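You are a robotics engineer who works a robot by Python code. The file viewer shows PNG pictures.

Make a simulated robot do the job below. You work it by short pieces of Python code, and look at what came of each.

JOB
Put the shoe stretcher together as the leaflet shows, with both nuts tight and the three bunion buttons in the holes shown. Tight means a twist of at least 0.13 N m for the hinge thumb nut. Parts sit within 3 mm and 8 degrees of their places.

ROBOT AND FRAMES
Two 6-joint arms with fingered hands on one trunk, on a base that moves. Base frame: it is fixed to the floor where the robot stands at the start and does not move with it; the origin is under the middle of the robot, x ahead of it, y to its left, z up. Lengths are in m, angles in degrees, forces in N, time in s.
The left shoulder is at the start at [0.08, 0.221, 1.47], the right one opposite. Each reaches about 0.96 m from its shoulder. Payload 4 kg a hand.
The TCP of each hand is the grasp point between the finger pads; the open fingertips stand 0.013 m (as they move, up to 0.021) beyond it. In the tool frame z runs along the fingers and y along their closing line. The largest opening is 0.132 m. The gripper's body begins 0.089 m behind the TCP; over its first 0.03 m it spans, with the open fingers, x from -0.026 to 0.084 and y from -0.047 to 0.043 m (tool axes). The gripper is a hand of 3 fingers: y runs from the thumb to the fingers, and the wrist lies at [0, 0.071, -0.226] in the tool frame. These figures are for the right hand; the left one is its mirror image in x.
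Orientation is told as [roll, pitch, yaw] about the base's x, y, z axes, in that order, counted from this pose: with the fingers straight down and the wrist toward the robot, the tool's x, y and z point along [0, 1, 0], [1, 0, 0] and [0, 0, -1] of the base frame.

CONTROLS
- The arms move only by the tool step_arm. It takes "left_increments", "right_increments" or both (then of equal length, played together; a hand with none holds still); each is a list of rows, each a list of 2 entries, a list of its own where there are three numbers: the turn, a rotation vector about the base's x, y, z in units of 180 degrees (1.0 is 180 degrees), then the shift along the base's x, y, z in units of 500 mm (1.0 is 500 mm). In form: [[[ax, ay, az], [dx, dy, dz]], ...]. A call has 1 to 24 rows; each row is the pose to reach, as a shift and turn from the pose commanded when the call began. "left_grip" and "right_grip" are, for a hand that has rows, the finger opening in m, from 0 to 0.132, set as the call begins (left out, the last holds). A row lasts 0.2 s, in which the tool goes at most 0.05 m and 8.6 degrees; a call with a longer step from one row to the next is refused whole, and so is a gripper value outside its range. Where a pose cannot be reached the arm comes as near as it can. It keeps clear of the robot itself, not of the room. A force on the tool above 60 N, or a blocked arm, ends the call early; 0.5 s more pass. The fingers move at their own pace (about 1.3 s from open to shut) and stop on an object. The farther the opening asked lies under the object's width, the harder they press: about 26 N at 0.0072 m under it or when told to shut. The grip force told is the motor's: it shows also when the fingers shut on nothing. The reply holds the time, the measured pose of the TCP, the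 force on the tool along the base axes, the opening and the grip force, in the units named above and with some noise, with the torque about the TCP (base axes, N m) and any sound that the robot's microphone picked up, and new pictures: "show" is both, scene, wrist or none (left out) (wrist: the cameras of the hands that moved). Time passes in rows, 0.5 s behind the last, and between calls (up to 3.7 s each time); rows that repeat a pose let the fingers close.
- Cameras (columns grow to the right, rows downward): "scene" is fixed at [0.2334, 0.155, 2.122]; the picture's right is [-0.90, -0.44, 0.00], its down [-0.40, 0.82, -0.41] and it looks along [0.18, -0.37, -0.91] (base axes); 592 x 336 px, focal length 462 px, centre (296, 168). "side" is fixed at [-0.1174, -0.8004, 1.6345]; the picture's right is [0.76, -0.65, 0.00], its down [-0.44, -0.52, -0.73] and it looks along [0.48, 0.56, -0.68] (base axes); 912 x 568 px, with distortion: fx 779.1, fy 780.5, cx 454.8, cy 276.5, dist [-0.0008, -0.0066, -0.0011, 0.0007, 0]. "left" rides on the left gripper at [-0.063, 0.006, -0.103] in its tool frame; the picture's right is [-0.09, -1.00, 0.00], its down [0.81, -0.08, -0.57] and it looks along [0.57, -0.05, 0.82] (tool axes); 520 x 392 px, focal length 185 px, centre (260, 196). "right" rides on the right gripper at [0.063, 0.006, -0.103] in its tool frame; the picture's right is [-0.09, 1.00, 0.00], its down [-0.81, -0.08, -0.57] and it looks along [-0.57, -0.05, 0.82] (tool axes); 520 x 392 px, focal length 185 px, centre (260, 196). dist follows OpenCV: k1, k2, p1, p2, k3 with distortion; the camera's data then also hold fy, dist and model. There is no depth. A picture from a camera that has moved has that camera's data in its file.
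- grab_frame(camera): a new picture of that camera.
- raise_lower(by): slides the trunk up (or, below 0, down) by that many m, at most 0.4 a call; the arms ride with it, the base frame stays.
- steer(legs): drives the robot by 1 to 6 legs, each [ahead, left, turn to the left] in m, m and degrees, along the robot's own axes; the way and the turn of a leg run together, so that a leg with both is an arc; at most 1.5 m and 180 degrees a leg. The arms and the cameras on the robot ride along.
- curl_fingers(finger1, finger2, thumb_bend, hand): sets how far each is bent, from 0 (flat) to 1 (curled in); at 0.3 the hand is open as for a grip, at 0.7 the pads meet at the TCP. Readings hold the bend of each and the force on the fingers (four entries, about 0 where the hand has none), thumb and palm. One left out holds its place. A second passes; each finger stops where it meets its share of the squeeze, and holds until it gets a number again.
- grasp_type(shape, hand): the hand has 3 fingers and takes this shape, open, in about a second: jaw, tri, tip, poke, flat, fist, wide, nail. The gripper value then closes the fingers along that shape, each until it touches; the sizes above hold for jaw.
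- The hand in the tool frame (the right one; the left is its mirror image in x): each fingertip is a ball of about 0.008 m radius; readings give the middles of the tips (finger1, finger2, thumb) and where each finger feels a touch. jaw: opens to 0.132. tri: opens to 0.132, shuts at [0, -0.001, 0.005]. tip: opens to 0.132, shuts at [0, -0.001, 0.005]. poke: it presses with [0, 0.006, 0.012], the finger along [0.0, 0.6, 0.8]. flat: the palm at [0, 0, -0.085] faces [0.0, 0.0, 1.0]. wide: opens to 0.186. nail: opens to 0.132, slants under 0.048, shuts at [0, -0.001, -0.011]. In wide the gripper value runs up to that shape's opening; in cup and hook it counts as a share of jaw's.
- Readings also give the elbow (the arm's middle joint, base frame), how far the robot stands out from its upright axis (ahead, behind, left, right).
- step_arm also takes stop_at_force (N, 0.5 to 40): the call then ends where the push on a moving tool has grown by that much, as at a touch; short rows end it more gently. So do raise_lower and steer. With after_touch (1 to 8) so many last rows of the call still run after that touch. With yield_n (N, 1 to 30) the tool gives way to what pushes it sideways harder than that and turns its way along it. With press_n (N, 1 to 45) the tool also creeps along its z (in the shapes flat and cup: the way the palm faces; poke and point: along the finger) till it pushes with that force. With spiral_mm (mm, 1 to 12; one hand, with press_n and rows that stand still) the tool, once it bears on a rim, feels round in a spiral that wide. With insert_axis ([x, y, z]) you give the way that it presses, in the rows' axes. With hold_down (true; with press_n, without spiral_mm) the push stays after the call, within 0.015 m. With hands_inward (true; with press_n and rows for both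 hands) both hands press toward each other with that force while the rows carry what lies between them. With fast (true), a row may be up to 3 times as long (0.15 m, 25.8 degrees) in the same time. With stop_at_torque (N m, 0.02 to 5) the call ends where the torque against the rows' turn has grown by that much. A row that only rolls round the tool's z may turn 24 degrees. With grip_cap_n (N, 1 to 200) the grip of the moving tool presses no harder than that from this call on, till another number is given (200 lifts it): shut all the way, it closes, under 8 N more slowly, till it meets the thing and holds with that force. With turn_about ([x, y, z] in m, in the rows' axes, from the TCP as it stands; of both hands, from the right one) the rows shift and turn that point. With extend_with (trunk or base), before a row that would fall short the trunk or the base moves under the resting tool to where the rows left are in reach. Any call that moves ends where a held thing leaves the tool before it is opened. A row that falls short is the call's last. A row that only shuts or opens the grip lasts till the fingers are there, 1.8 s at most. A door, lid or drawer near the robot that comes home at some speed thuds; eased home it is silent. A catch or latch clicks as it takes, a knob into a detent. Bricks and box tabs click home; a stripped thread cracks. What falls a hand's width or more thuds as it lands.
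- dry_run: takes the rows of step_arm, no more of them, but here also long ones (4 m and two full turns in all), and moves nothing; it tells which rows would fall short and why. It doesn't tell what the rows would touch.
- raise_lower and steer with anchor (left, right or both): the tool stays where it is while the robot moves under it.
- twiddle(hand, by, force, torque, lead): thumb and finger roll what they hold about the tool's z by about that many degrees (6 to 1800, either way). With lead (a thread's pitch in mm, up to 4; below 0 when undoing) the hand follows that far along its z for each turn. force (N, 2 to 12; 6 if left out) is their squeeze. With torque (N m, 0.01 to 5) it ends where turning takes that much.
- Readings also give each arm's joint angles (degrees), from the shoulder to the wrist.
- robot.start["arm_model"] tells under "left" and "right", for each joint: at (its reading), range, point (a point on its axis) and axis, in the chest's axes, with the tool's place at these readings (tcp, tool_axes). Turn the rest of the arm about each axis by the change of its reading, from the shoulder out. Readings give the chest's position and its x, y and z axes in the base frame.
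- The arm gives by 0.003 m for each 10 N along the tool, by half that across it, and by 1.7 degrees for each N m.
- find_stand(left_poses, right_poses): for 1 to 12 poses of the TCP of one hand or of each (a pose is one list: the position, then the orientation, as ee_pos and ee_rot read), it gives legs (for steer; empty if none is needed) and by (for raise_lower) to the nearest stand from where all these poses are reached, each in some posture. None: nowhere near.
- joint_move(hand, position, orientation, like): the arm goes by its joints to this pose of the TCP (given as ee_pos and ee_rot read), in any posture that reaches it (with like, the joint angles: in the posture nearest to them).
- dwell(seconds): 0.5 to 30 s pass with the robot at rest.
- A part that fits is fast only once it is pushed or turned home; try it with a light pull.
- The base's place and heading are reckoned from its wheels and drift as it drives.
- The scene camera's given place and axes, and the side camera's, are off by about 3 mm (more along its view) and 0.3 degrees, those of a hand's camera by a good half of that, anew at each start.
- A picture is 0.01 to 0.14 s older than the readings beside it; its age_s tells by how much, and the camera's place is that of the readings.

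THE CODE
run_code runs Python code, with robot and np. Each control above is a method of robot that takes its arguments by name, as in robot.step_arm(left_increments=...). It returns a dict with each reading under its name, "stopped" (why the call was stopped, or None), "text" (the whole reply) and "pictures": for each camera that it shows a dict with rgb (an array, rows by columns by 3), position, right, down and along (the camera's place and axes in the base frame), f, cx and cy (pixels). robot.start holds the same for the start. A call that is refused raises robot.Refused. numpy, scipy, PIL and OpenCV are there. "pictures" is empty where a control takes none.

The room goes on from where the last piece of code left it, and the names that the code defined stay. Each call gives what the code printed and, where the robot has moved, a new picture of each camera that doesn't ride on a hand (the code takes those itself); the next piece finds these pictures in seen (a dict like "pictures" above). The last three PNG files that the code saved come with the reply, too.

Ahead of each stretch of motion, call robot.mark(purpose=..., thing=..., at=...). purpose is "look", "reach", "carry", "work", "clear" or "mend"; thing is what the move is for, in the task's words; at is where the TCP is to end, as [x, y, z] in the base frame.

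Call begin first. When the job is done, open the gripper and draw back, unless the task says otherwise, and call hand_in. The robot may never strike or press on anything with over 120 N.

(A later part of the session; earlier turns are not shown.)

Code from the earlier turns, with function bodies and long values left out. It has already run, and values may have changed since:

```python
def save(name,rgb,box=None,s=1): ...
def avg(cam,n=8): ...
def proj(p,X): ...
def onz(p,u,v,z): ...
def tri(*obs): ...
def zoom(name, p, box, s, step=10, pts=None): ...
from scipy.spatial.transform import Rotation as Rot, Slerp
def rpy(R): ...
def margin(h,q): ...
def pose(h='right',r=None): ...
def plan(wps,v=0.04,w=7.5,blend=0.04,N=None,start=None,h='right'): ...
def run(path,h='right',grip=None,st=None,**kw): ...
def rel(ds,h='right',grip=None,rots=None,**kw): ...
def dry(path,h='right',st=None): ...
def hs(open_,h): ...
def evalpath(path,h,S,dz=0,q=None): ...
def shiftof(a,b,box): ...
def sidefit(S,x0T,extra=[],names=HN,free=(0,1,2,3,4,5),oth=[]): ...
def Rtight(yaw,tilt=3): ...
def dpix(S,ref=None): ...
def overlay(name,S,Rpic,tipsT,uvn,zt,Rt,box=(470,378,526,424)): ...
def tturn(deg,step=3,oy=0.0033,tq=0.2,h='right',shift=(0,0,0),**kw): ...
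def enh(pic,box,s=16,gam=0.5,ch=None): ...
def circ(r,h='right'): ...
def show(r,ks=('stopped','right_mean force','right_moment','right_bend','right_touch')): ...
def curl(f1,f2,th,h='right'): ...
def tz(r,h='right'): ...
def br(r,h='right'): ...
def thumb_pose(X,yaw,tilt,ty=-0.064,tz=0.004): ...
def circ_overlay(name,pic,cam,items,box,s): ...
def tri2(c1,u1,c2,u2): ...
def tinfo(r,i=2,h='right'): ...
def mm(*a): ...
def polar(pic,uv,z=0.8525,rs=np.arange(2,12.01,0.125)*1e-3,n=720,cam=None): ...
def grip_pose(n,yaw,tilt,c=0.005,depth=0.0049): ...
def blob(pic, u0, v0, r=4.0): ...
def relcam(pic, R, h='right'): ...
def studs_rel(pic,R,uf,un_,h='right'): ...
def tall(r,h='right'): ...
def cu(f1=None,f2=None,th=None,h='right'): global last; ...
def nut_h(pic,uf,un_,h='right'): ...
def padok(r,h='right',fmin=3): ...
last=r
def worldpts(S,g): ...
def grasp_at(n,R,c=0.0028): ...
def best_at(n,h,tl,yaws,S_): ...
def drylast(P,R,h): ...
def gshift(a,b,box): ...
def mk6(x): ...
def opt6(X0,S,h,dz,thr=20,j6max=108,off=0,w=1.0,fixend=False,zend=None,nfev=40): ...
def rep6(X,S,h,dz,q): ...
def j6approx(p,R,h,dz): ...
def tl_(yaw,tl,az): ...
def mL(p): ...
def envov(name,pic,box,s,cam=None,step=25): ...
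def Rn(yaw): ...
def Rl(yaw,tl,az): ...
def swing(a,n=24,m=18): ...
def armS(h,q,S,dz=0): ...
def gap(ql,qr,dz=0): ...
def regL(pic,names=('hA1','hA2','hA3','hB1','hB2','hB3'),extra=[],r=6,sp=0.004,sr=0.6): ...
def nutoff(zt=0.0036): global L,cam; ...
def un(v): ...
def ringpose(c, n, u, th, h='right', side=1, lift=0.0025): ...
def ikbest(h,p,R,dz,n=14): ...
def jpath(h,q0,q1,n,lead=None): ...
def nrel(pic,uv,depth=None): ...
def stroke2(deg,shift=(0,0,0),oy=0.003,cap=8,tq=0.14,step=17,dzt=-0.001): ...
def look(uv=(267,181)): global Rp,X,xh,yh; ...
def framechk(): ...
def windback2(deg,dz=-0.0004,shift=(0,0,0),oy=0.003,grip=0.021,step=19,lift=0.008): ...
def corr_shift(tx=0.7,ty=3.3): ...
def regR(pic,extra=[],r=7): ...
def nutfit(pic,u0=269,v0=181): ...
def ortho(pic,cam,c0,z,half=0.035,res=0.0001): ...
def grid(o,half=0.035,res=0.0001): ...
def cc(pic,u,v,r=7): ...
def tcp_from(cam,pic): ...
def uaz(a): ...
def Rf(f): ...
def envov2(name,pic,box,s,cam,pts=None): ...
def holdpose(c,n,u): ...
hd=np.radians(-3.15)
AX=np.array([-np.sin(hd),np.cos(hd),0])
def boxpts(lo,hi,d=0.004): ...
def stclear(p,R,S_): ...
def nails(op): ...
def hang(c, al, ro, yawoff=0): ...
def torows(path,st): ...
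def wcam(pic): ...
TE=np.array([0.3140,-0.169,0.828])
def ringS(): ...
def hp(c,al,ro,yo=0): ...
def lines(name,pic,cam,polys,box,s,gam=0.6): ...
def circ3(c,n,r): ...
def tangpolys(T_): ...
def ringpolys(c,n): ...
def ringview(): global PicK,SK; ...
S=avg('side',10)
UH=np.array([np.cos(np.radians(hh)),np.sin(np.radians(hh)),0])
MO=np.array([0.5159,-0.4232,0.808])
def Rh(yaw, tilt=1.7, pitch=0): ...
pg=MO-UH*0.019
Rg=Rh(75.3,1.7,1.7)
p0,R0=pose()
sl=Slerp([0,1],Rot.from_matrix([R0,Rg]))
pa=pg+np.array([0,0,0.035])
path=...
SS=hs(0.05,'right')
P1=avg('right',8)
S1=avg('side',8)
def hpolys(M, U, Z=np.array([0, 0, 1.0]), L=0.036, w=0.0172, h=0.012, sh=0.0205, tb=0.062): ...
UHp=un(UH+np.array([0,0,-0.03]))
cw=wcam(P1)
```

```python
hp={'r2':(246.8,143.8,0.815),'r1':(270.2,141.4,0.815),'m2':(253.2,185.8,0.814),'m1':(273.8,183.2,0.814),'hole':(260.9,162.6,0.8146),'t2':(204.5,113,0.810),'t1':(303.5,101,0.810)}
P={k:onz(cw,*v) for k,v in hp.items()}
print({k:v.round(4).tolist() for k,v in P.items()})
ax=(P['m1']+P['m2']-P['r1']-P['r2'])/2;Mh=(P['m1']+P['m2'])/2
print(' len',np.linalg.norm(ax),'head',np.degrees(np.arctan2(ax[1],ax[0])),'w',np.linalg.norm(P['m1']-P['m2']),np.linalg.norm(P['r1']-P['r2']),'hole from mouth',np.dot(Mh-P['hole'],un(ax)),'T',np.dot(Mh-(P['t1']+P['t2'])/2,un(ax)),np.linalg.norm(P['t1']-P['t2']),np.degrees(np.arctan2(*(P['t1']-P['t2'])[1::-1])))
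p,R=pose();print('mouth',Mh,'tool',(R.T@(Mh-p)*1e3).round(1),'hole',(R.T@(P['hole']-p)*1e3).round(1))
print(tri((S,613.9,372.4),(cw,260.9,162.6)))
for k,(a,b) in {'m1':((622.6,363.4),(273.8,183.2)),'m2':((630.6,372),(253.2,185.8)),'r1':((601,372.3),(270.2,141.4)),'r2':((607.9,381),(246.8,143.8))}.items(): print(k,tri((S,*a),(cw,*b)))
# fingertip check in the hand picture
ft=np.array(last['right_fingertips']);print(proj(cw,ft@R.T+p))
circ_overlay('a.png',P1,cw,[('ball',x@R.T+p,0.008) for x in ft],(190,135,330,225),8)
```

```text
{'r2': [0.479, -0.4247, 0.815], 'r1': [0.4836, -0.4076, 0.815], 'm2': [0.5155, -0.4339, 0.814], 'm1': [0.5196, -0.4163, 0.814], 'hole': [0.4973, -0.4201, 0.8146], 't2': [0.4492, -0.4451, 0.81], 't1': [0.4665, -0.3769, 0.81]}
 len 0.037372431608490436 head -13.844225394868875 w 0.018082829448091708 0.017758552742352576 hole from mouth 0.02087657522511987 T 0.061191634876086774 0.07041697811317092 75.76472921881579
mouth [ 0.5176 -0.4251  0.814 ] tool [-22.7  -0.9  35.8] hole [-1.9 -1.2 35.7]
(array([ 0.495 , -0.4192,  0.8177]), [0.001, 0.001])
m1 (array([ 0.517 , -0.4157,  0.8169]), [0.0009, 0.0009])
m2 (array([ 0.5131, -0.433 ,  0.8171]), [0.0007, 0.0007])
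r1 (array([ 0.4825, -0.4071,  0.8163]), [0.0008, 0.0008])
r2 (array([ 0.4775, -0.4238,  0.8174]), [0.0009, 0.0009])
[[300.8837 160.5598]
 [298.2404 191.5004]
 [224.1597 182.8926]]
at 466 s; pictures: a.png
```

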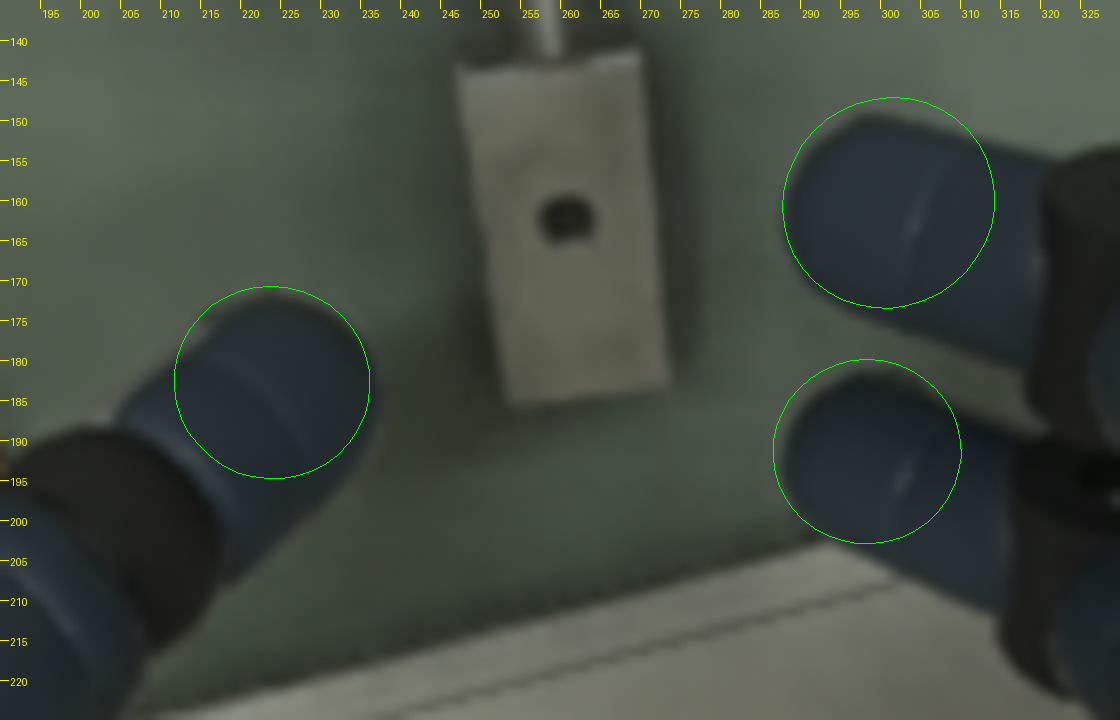

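```python
Rg=Rh(75.9,1.7,1.7)
pg=np.array([0.4986,-0.4204,0.8165])
path=plan([(pg+np.array([0,0,0.015]),Rg),(pg+np.array([0,0,0.003]),Rg)],v=0.012,blend=0.008)
path+=[(pg+np.array([0,0,d]),Rg.copy()) for d in(0.0015,0,-0.0015,-0.003)]
print(len(path))
robot.mark(purpose='reach',thing='T-handle',at=pg.round(4).tolist())
run(path,stop_at_force=3)
P2=avg('right',8);S2=avg('side',8);cw=wcam(P2)
MO=np.array([0.517,-0.425,0.808]);UH=np.array([np.cos(np.radians(-14.1)),np.sin(np.radians(-14.1)),0]);UHp=un(UH+np.array([0,0,-0.03]))
lines('b.png',P2,cw,hpolys(MO,UHp,L=0.0365,w=0.0176,tb=0.0605),(185,80,335,225),7)
zoom('c.png',S2,(560,330,680,420),9)
```

```text
9
t 469.1 stopped stopped in row 9 (right hand): the force on the tool changed by as much as was asked; the commanded pose now lies on the row's line, as far along as the tool got
  ee_pos [0.4983, -0.4208, 0.816];  ee_rot [1.8, -1.4, 76.0];  force [-0.6, -0.5, 3.4];  moment [-0.06, 0.01, -0.04];  gripper_width 0.0318;  grasp_force 0.0;  finger forces [0.0, 0.0, 0.1, 0.0, 2.6, 0.0];  fingertips [[0.0117, 0.0247, 0.0045], [-0.0118, 0.0238, 0.0052], [0.0005, -0.0257, 0.004]];  joint angles [17.5, 25.9, 0.0, 30.2, -44.2, -63.4, -70.9]; chest [0.0025, 0.0002, 1.5866]
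  | right_touch: [-, -, [-0.005, -0.0269, 0.0142]]
  | right joints allow a turn about the tool's z of: [10.0, -70.0]
  | stopped in row 9 (right hand): the force on the tool changed by as much as was asked; the commanded pose now lies on the row's line, as far along as the tool got
at 469 s; pictures: scene, side, b.png, c.png
```

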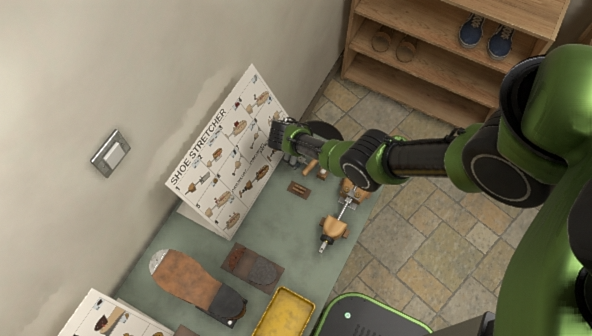

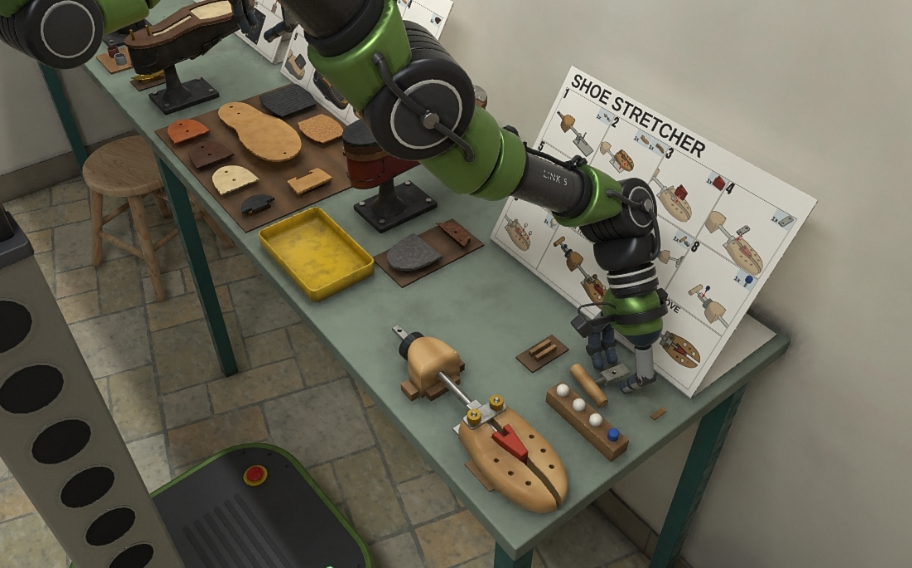

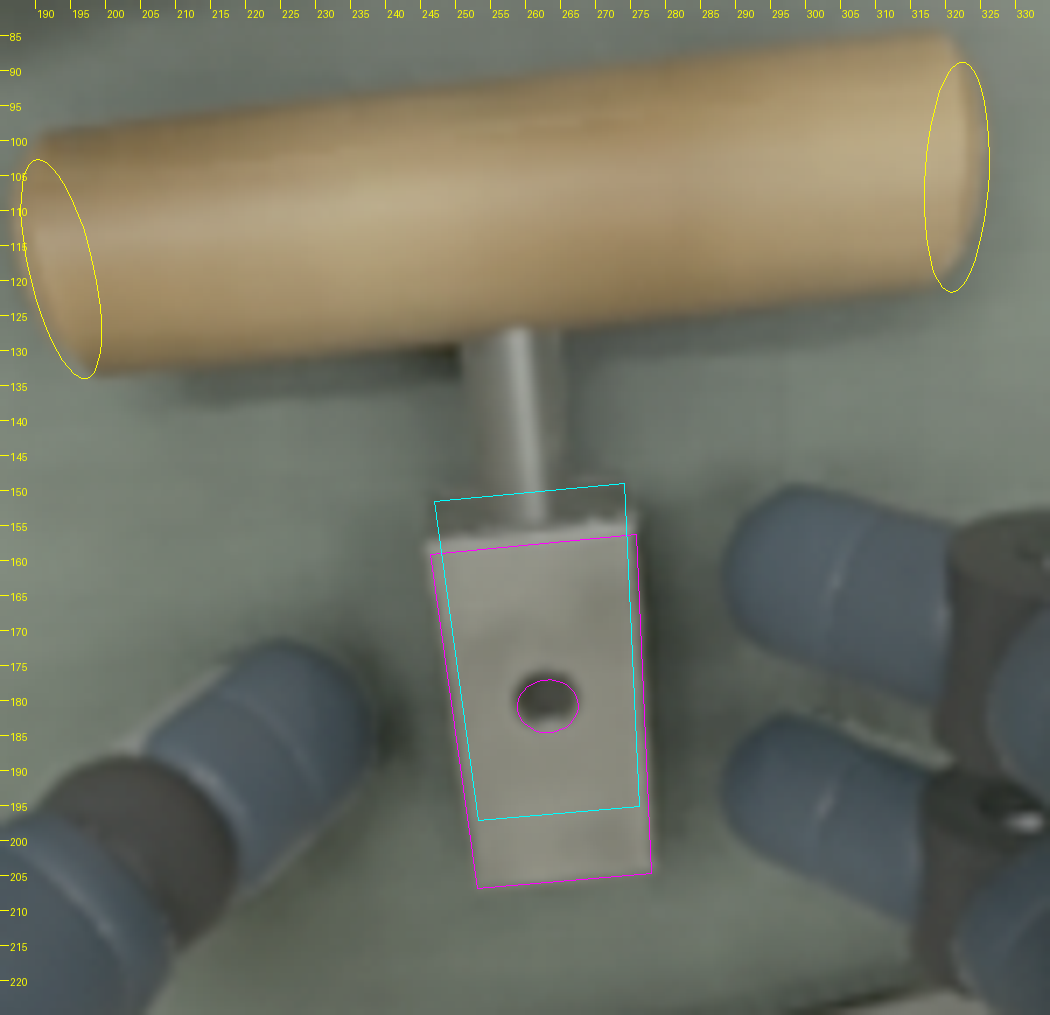

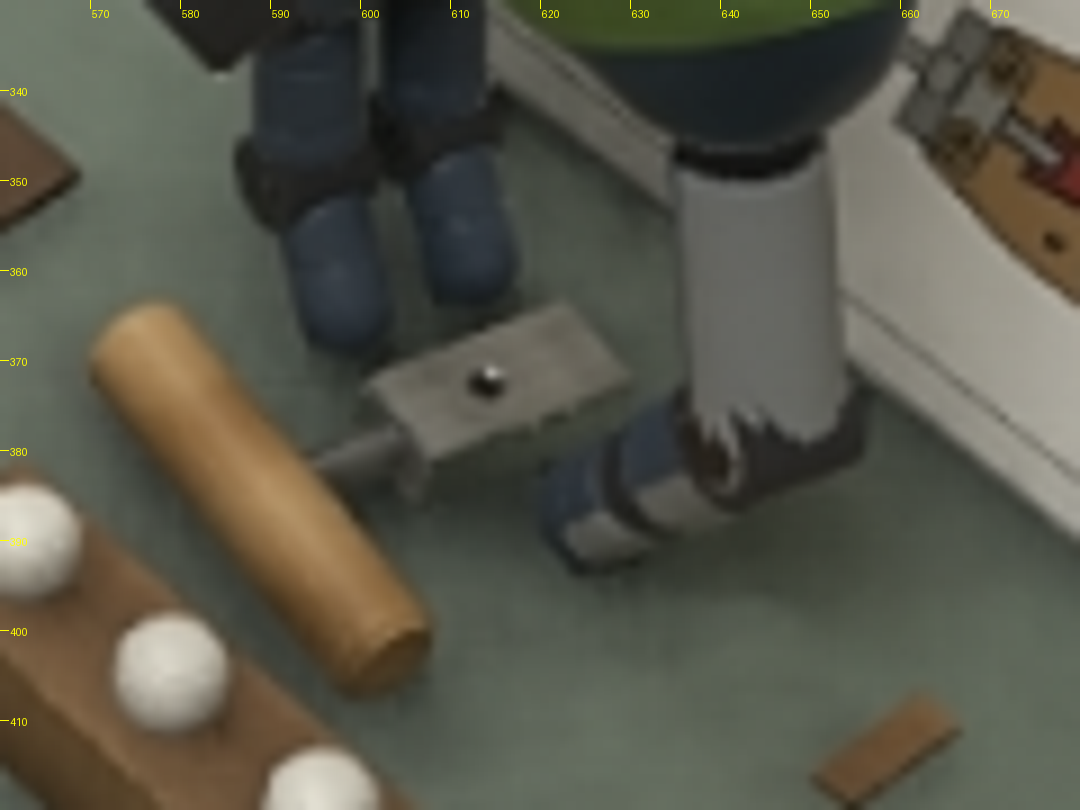

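```python
robot.mark(purpose='reach',thing='T-handle',at=[0.4983,-0.4208,0.8165])
rel([[0,0,0.0011]]*5,grip=0.004,grip_cap_n=14)
P3=avg('right',8);S3=avg('side',8);cw=wcam(P3);pose3=pose()
lines('b.png',P3,cw,hpolys(MO,UHp,L=0.0365,w=0.0176,tb=0.0605),(185,80,335,225),7)
zoom('c.png',S3,(560,330,680,420),9)
```

```text
t 471.1 stopped None
  ee_pos [0.4977, -0.4212, 0.8168];  ee_rot [1.7, -1.6, 76.0];  force [0.0, -0.1, -0.4];  moment [0.02, 0.0, -0.02];  gripper_width 0.0152;  grasp_force 14.2;  finger forces [5.9, 6.5, 0.0, 0.0, 12.6, 0.0];  fingertips [[0.0126, 0.0159, 0.0053], [-0.0124, 0.0159, 0.0054], [0.0004, -0.014, 0.0029]];  joint angles [17.5, 25.2, 0.0, 31.8, -43.8, -63.9, -71.7]; chest [0.0029, -0.0, 1.5866]
  | left_mean force: [0.03, 0.13, -0.06]
  | right_mean force: [-0.06, 0.17, 0.03]
  | right_touch: [[0.0112, 0.0105, 0.0049], [-0.0126, 0.0111, 0.0051], [-0.0002, -0.0079, 0.0041]]
  | right joints allow a turn about the tool's z of: [10.0, -70.0]
at 471 s; pictures: scene, side, b.png, c.png
```

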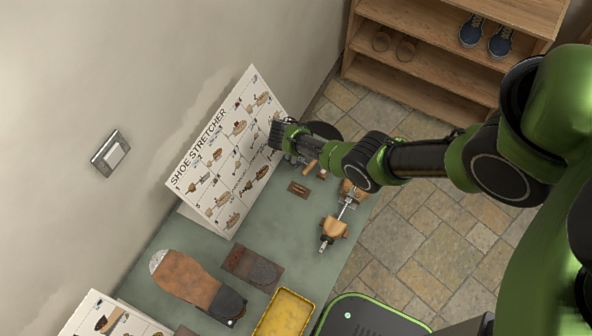

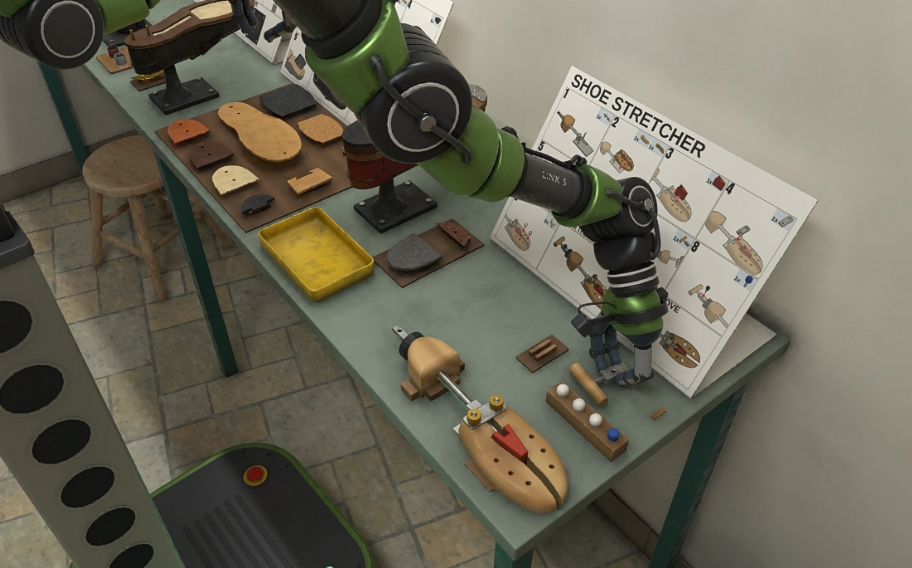

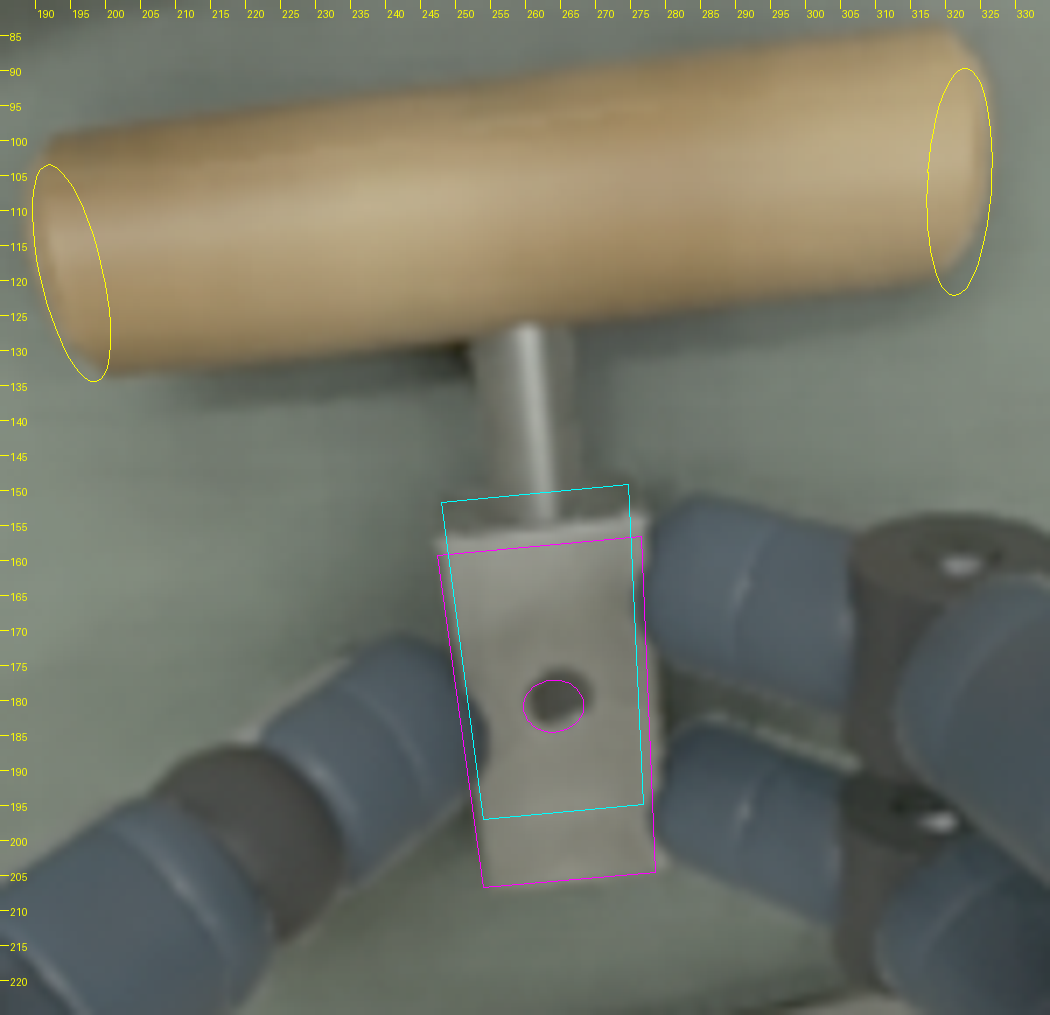

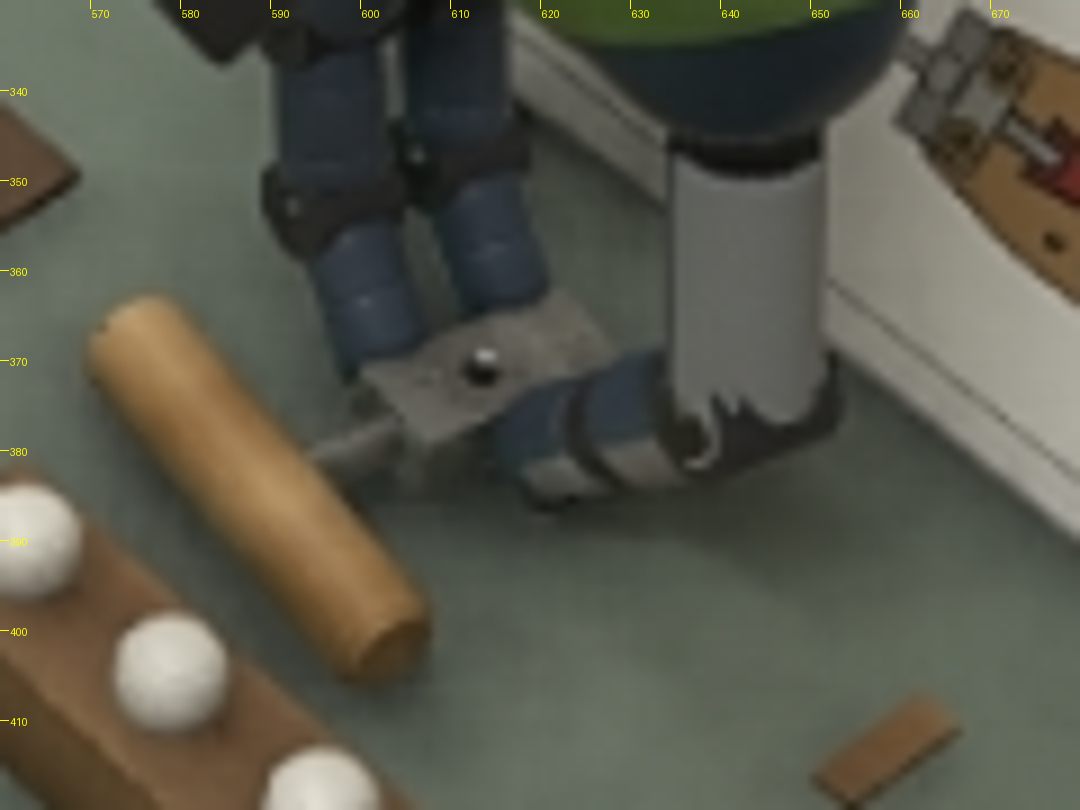

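```python
robot.mark(purpose='carry',thing='T-handle',at=[0.316,-0.137,0.834])
rel([[0,0,z] for z in(0.003,0.009,0.017,0.024,0.027)])
P4=avg('right',8);S4=avg('side',8);pose4=pose()
save('a.png',np.hstack([P3['rgb'][70:230,180:340],P4['rgb'][70:230,180:340]]),s=4.5)
zoom('c.png',S4,(560,315,680,405),9)
```

```text
t 472.5 stopped None
  ee_pos [0.4986, -0.4194, 0.8438];  ee_rot [1.7, -1.6, 76.0];  force [-0.8, 0.6, -0.1];  moment [0.01, 0.0, 0.03];  gripper_width 0.0151;  grasp_force 14.1;  finger forces [6.2, 6.6, 0.0, 0.0, 12.6, 0.0];  fingertips [[0.0126, 0.0159, 0.0053], [-0.0124, 0.0159, 0.0054], [0.0004, -0.014, 0.0029]];  joint angles [17.4, 19.7, 0.0, 46.3, -41.2, -70.6, -78.2]; chest [0.0027, 0.0001, 1.5866]
  | right_touch: [[0.0105, 0.0103, 0.0046], [-0.0116, 0.0107, 0.0045], [-0.0001, -0.0073, 0.0049]]
  | right joints allow a turn about the tool's z of: [30.0, -70.0]
at 473 s; pictures: scene, side, a.png, c.png
```

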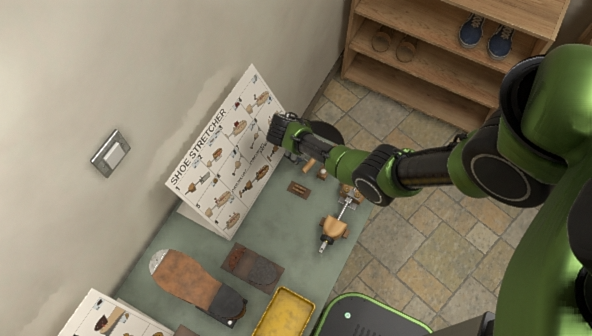

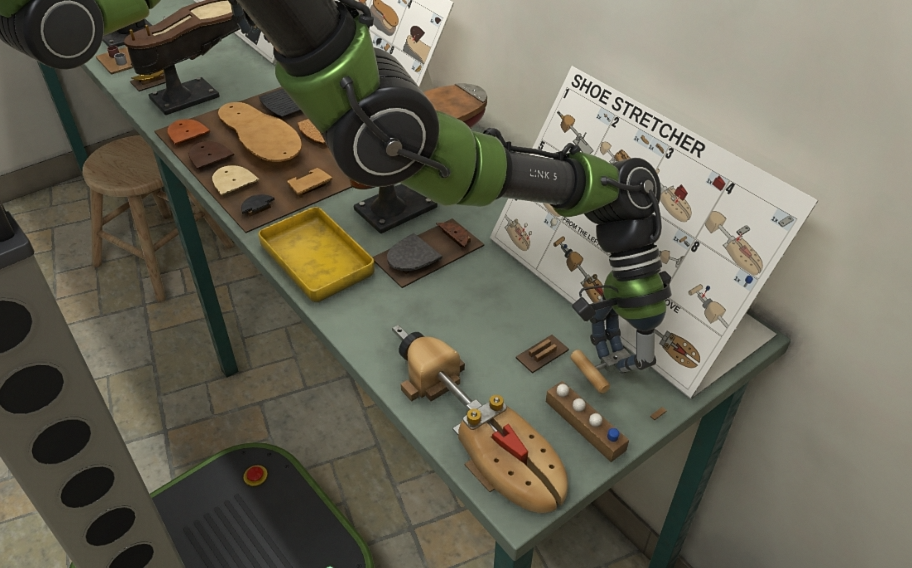

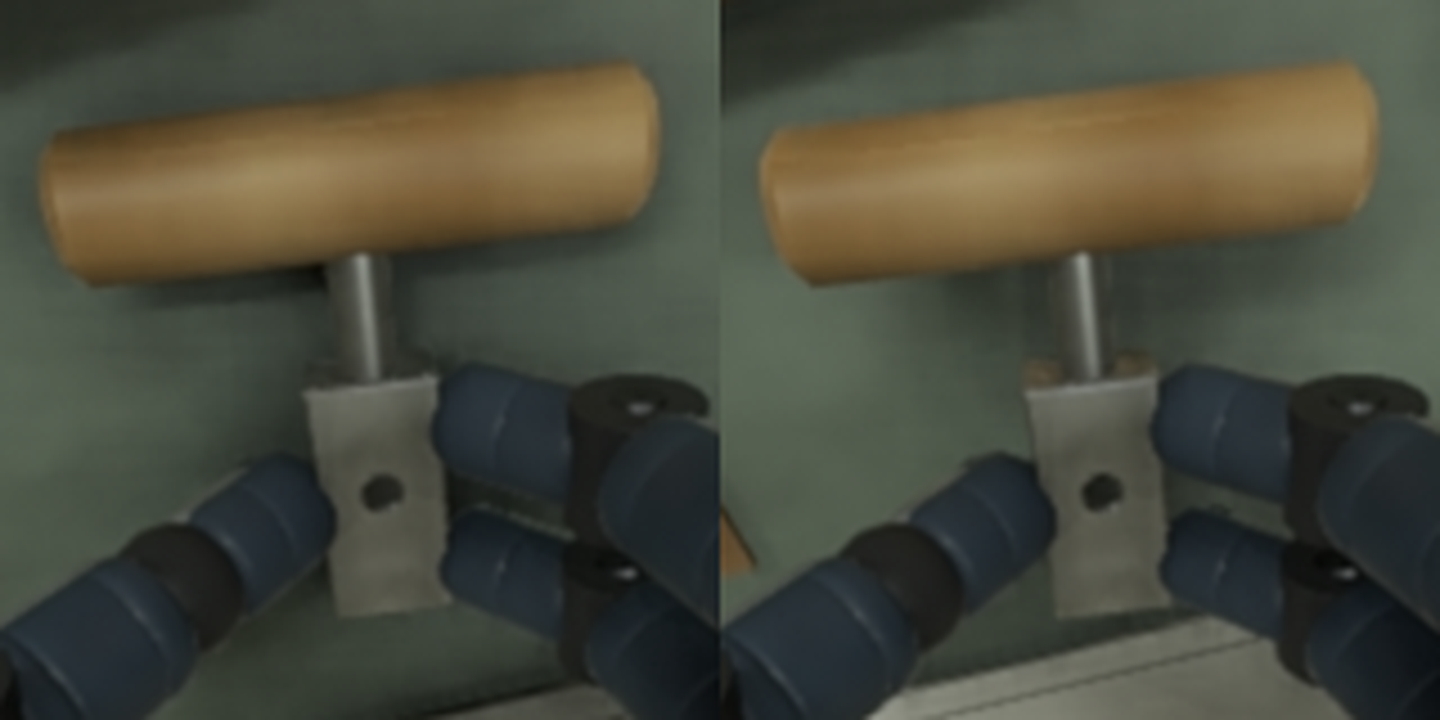

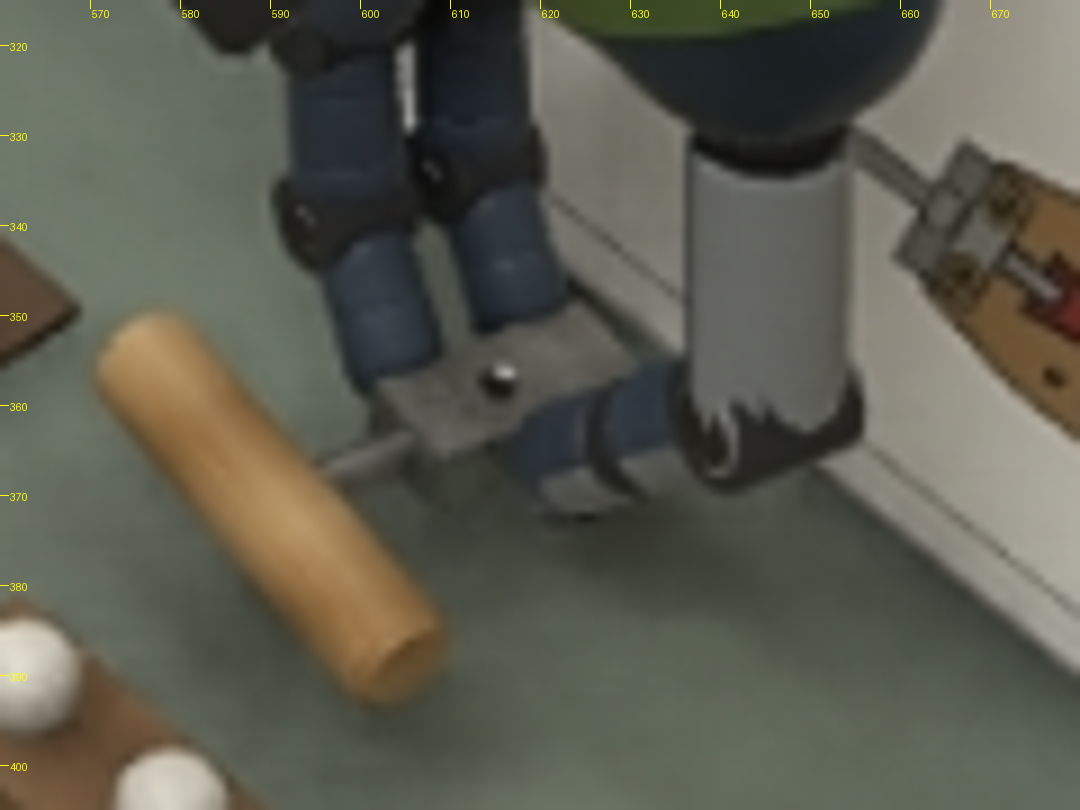

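```python
zoom('a.png',P4,(235,145,295,215),14,step=5)
Mt=np.array([-0.0195,0.0012,0.0082])
def hpts(Mt):
    o=[]
    for b in np.linspace(0,0.036,5):
        for a in(-0.004,0.004): o.append([Mt[0]+b,Mt[1]+a,Mt[2],0.008])
    for a in np.linspace(-0.03,0.03,7): o.append([Mt[0]+0.061,Mt[1]+a,Mt[2],0.009])
    return np.array(o)
SS=np.vstack([hs(0.016,'right'),hpts(Mt)])
Rs=Rh(hd,1.7,0)
ps=TE+AX*0.012-Rs@Mt
print(ps)
p0,R0=pose();sl=Slerp([0,1],Rot.from_matrix([R0,Rs]))
path=plan([(p0+np.array([-0.003,0.01,0.022]),sl(0.03).as_matrix()),(np.array([0.44,-0.22,0.866]),sl(0.65).as_matrix()),(np.array([0.35,-0.125,0.855]),Rs),(ps+AX*0.006+[0,0,0.003],Rs),(ps,Rs)],v=0.03,w=6,blend=0.03)
evalpath(path,'right',SS);print([np.round(stclear(p,R,SS)).tolist() for p,R in path]);print(len(path),dry(path))
```

```text
[ 0.3132 -0.1375  0.8362]
n 16 margin [41, 34, 29, 24, 19, 15, 11, 8, 5, 3, 2, 2, 3, 5, 6, 7]
 clear [44, 55, 62, 69, 77, 85, 92, 99, 82, 62, 45, 30, 20, 22, 34, 38] arm 117
[[151.0, 38.0], [135.0, 47.0], [121.0, 47.0], [102.0, 47.0], [82.0, 47.0], [68.0, 47.0], [62.0, 47.0], [57.0, 47.0], [52.0, 46.0], [51.0, 44.0], [41.0, 42.0], [44.0, 39.0], [37.0, 36.0], [20.0, 29.0], [11.0, 21.0], [5.0, 16.0]]
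16 every row is in reach
at 473 s; pictures: scene, side, a.png
```

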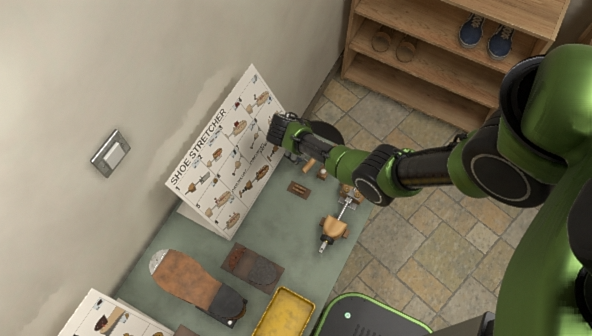

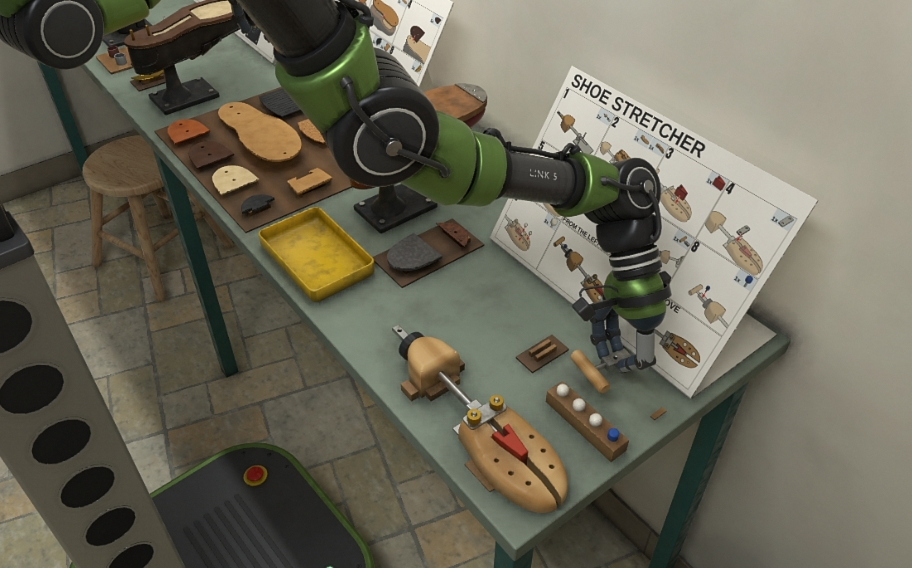

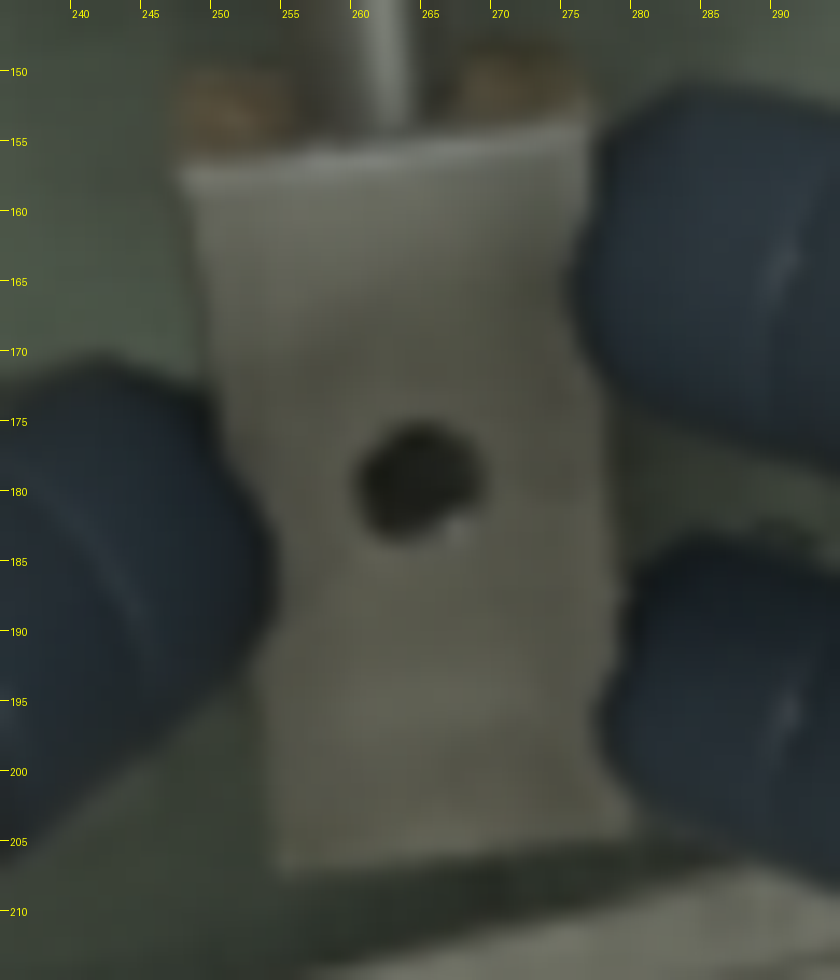

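```python
path=plan([(p0+np.array([-0.003,0.01,0.022]),Rh(73,2,1.5)),(np.array([0.43,-0.215,0.866]),Rh(32,6,0.5)),(np.array([0.348,-0.127,0.855]),Rh(5,5,0)),(ps+AX*0.006+[0,0,0.003],Rs),(ps,Rs)],v=0.03,w=6,blend=0.03)
qs=evalpath(path,'right',SS);print([np.round(stclear(p,R,SS)).tolist() for p,R in path]);d=dry(path);print(len(path),d)
if min(margin('right',q) for q in qs)>4 and 'every' in d:
    run(path)
    P5=avg('right',10);S5=avg('side',10);pose5=pose();cw=wcam(P5)
    def held(ps_):
        p,R=ps_;Rl=R@Rh(0,1.7,0).T
        return p+R@Mt,-R[:,0],Rl[:,2]
    M,U,Z=held(pose5)
    pol=hpolys(M,U,Z,L=0.0375,w=0.0178,tb=0.061,h=0.013)+tangpolys(TE)
    lines('b.png',P5,cw,pol,(215,140,320,260),9)
    lines('c.png',S5,S5,pol,(340,270,430,360),11)
    save('a.png',P5['rgb'],s=2)
```

```text
n 15 margin [41, 34, 29, 24, 19, 15, 12, 9, 7, 5, 5, 5, 6, 6, 7]
 clear [44, 56, 66, 76, 85, 96, 103, 79, 60, 44, 31, 23, 25, 34, 38] arm 117
[[151.0, 38.0], [133.0, 46.0], [114.0, 46.0], [91.0, 45.0], [68.0, 45.0], [57.0, 45.0], [49.0, 44.0], [43.0, 44.0], [42.0, 42.0], [34.0, 40.0], [40.0, 37.0], [33.0, 35.0], [20.0, 28.0], [11.0, 21.0], [5.0, 16.0]]
15 every row is in reach
t 476.7 stopped None
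  ee_pos [0.3138, -0.1376, 0.837];  ee_rot [0.2, -1.5, -0.2];  force [-0.4, 0.5, -0.7];  moment [0.01, -0.02, -0.02];  gripper_width 0.0139;  grasp_force 14.2;  finger forces [5.8, 6.1, 0.1, 0.1, 12.0, 0.0];  fingertips [[0.0124, 0.015, 0.0044], [-0.0119, 0.0155, 0.0031], [0.0001, -0.0153, 0.0041]];  joint angles [-15.5, -6.4, 0.0, 77.6, 10.4, -108.3, 15.6]; chest [0.0024, 0.0001, 1.5873]
  | right_touch: [[0.011, 0.0089, 0.0045], [-0.0116, 0.01, 0.0043], [-0.0001, -0.0084, 0.0039]]
  | right joints allow a turn about the tool's z of: [150.0, -190.0]
at 477 s; pictures: scene, side, b.png, c.png, a.png
```

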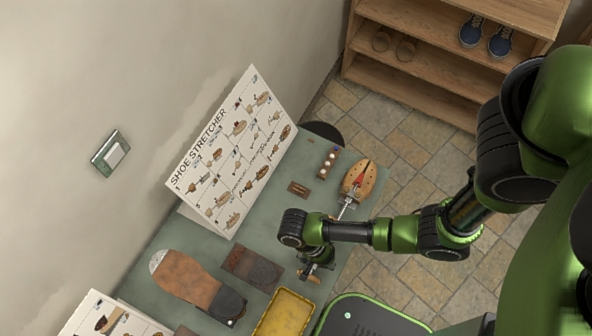

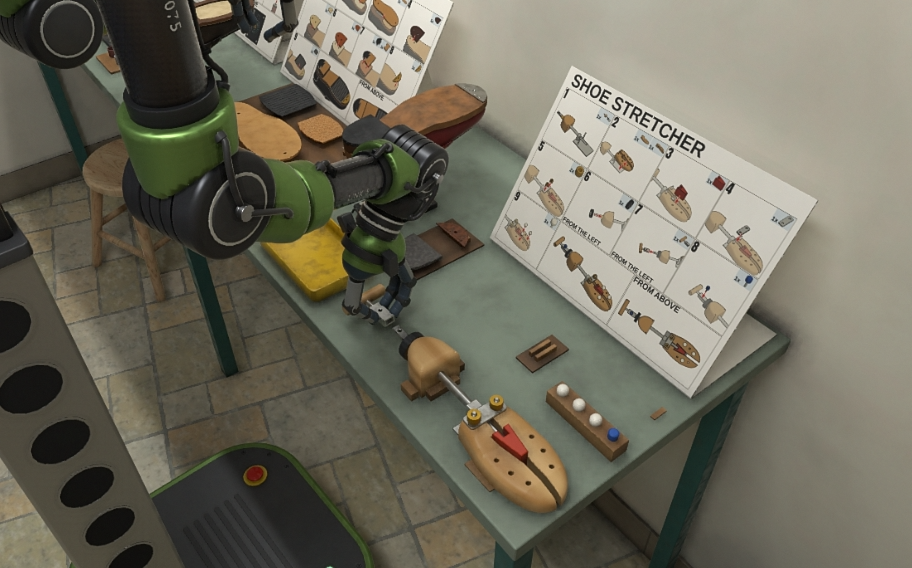

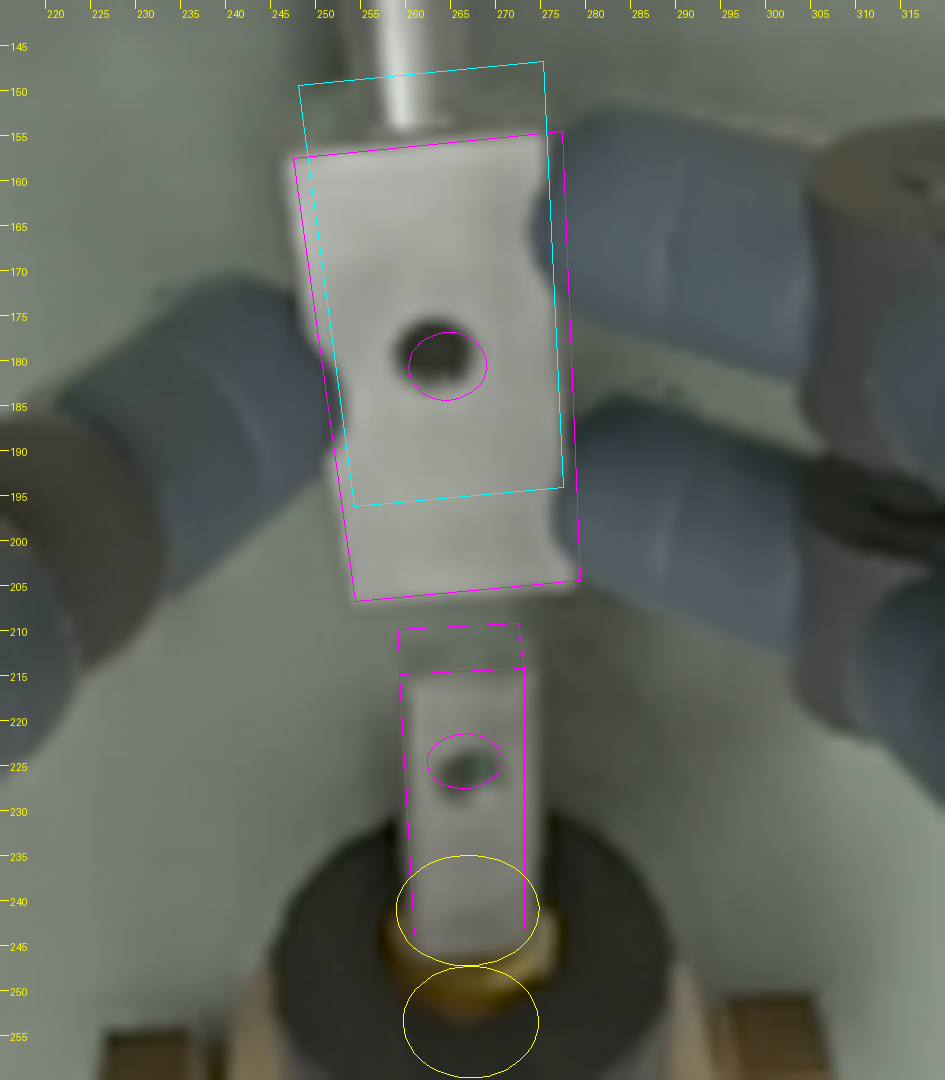

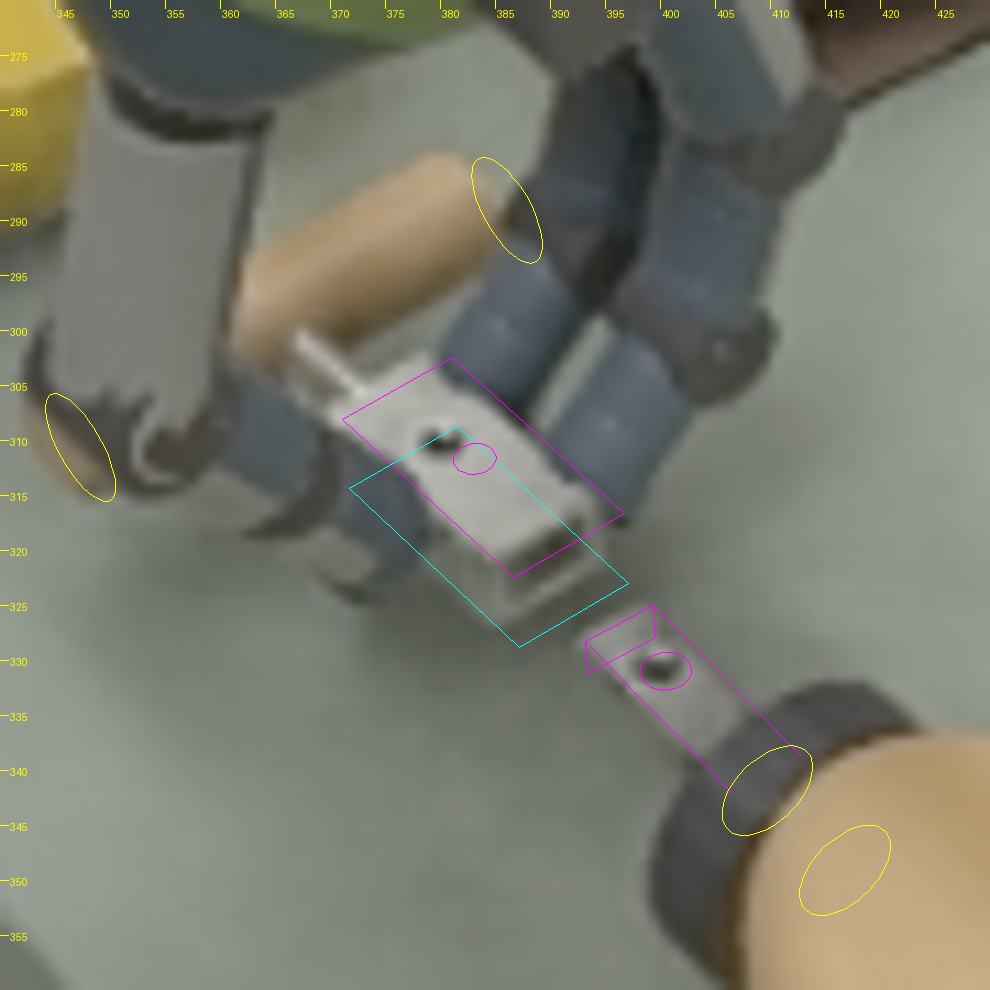

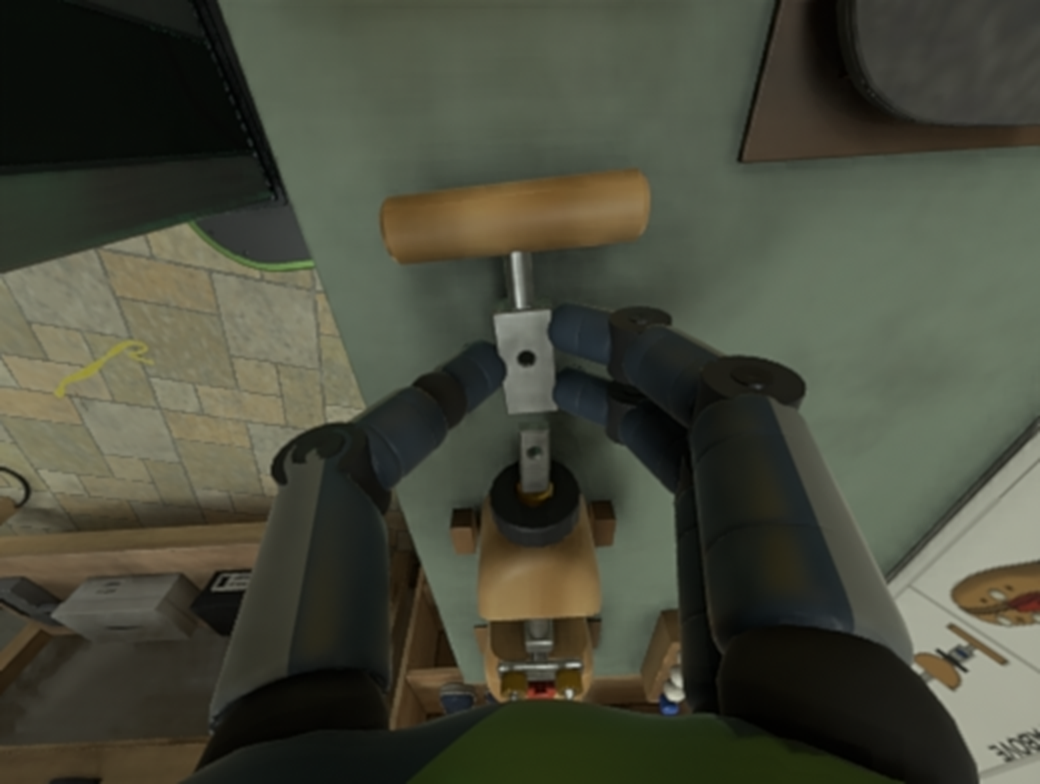

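```python
print('hd',hd, rpy(Rs))
def gz(name,pic,box,s,gam=0.7,lo=None,hi=None,step=5):
    a=pic['rgb'].astype(float);sub=a[box[1]:box[3],box[0]:box[2]]
    lo=np.percentile(sub,0.5) if lo is None else lo;hi=np.percentile(sub,99.7) if hi is None else hi
    g=(255*np.clip((a-lo)/(hi-lo),0,1)**gam).astype(np.uint8);zoom(name,g,box,s,step=step)
S5=avg('side',24);P5=avg('right',24)
gz('a.png',S5,(365,296,415,346),20,1.0)
gz('b.png',P5,(240,195,295,258),16,1.0)
gz('c.png',P5,(240,148,295,212),16,1.0)
```

```text
hd -0.05497787143782138 [ 0.    -1.7   -0.055]
at 477 s; pictures: a.png, b.png, c.png
```

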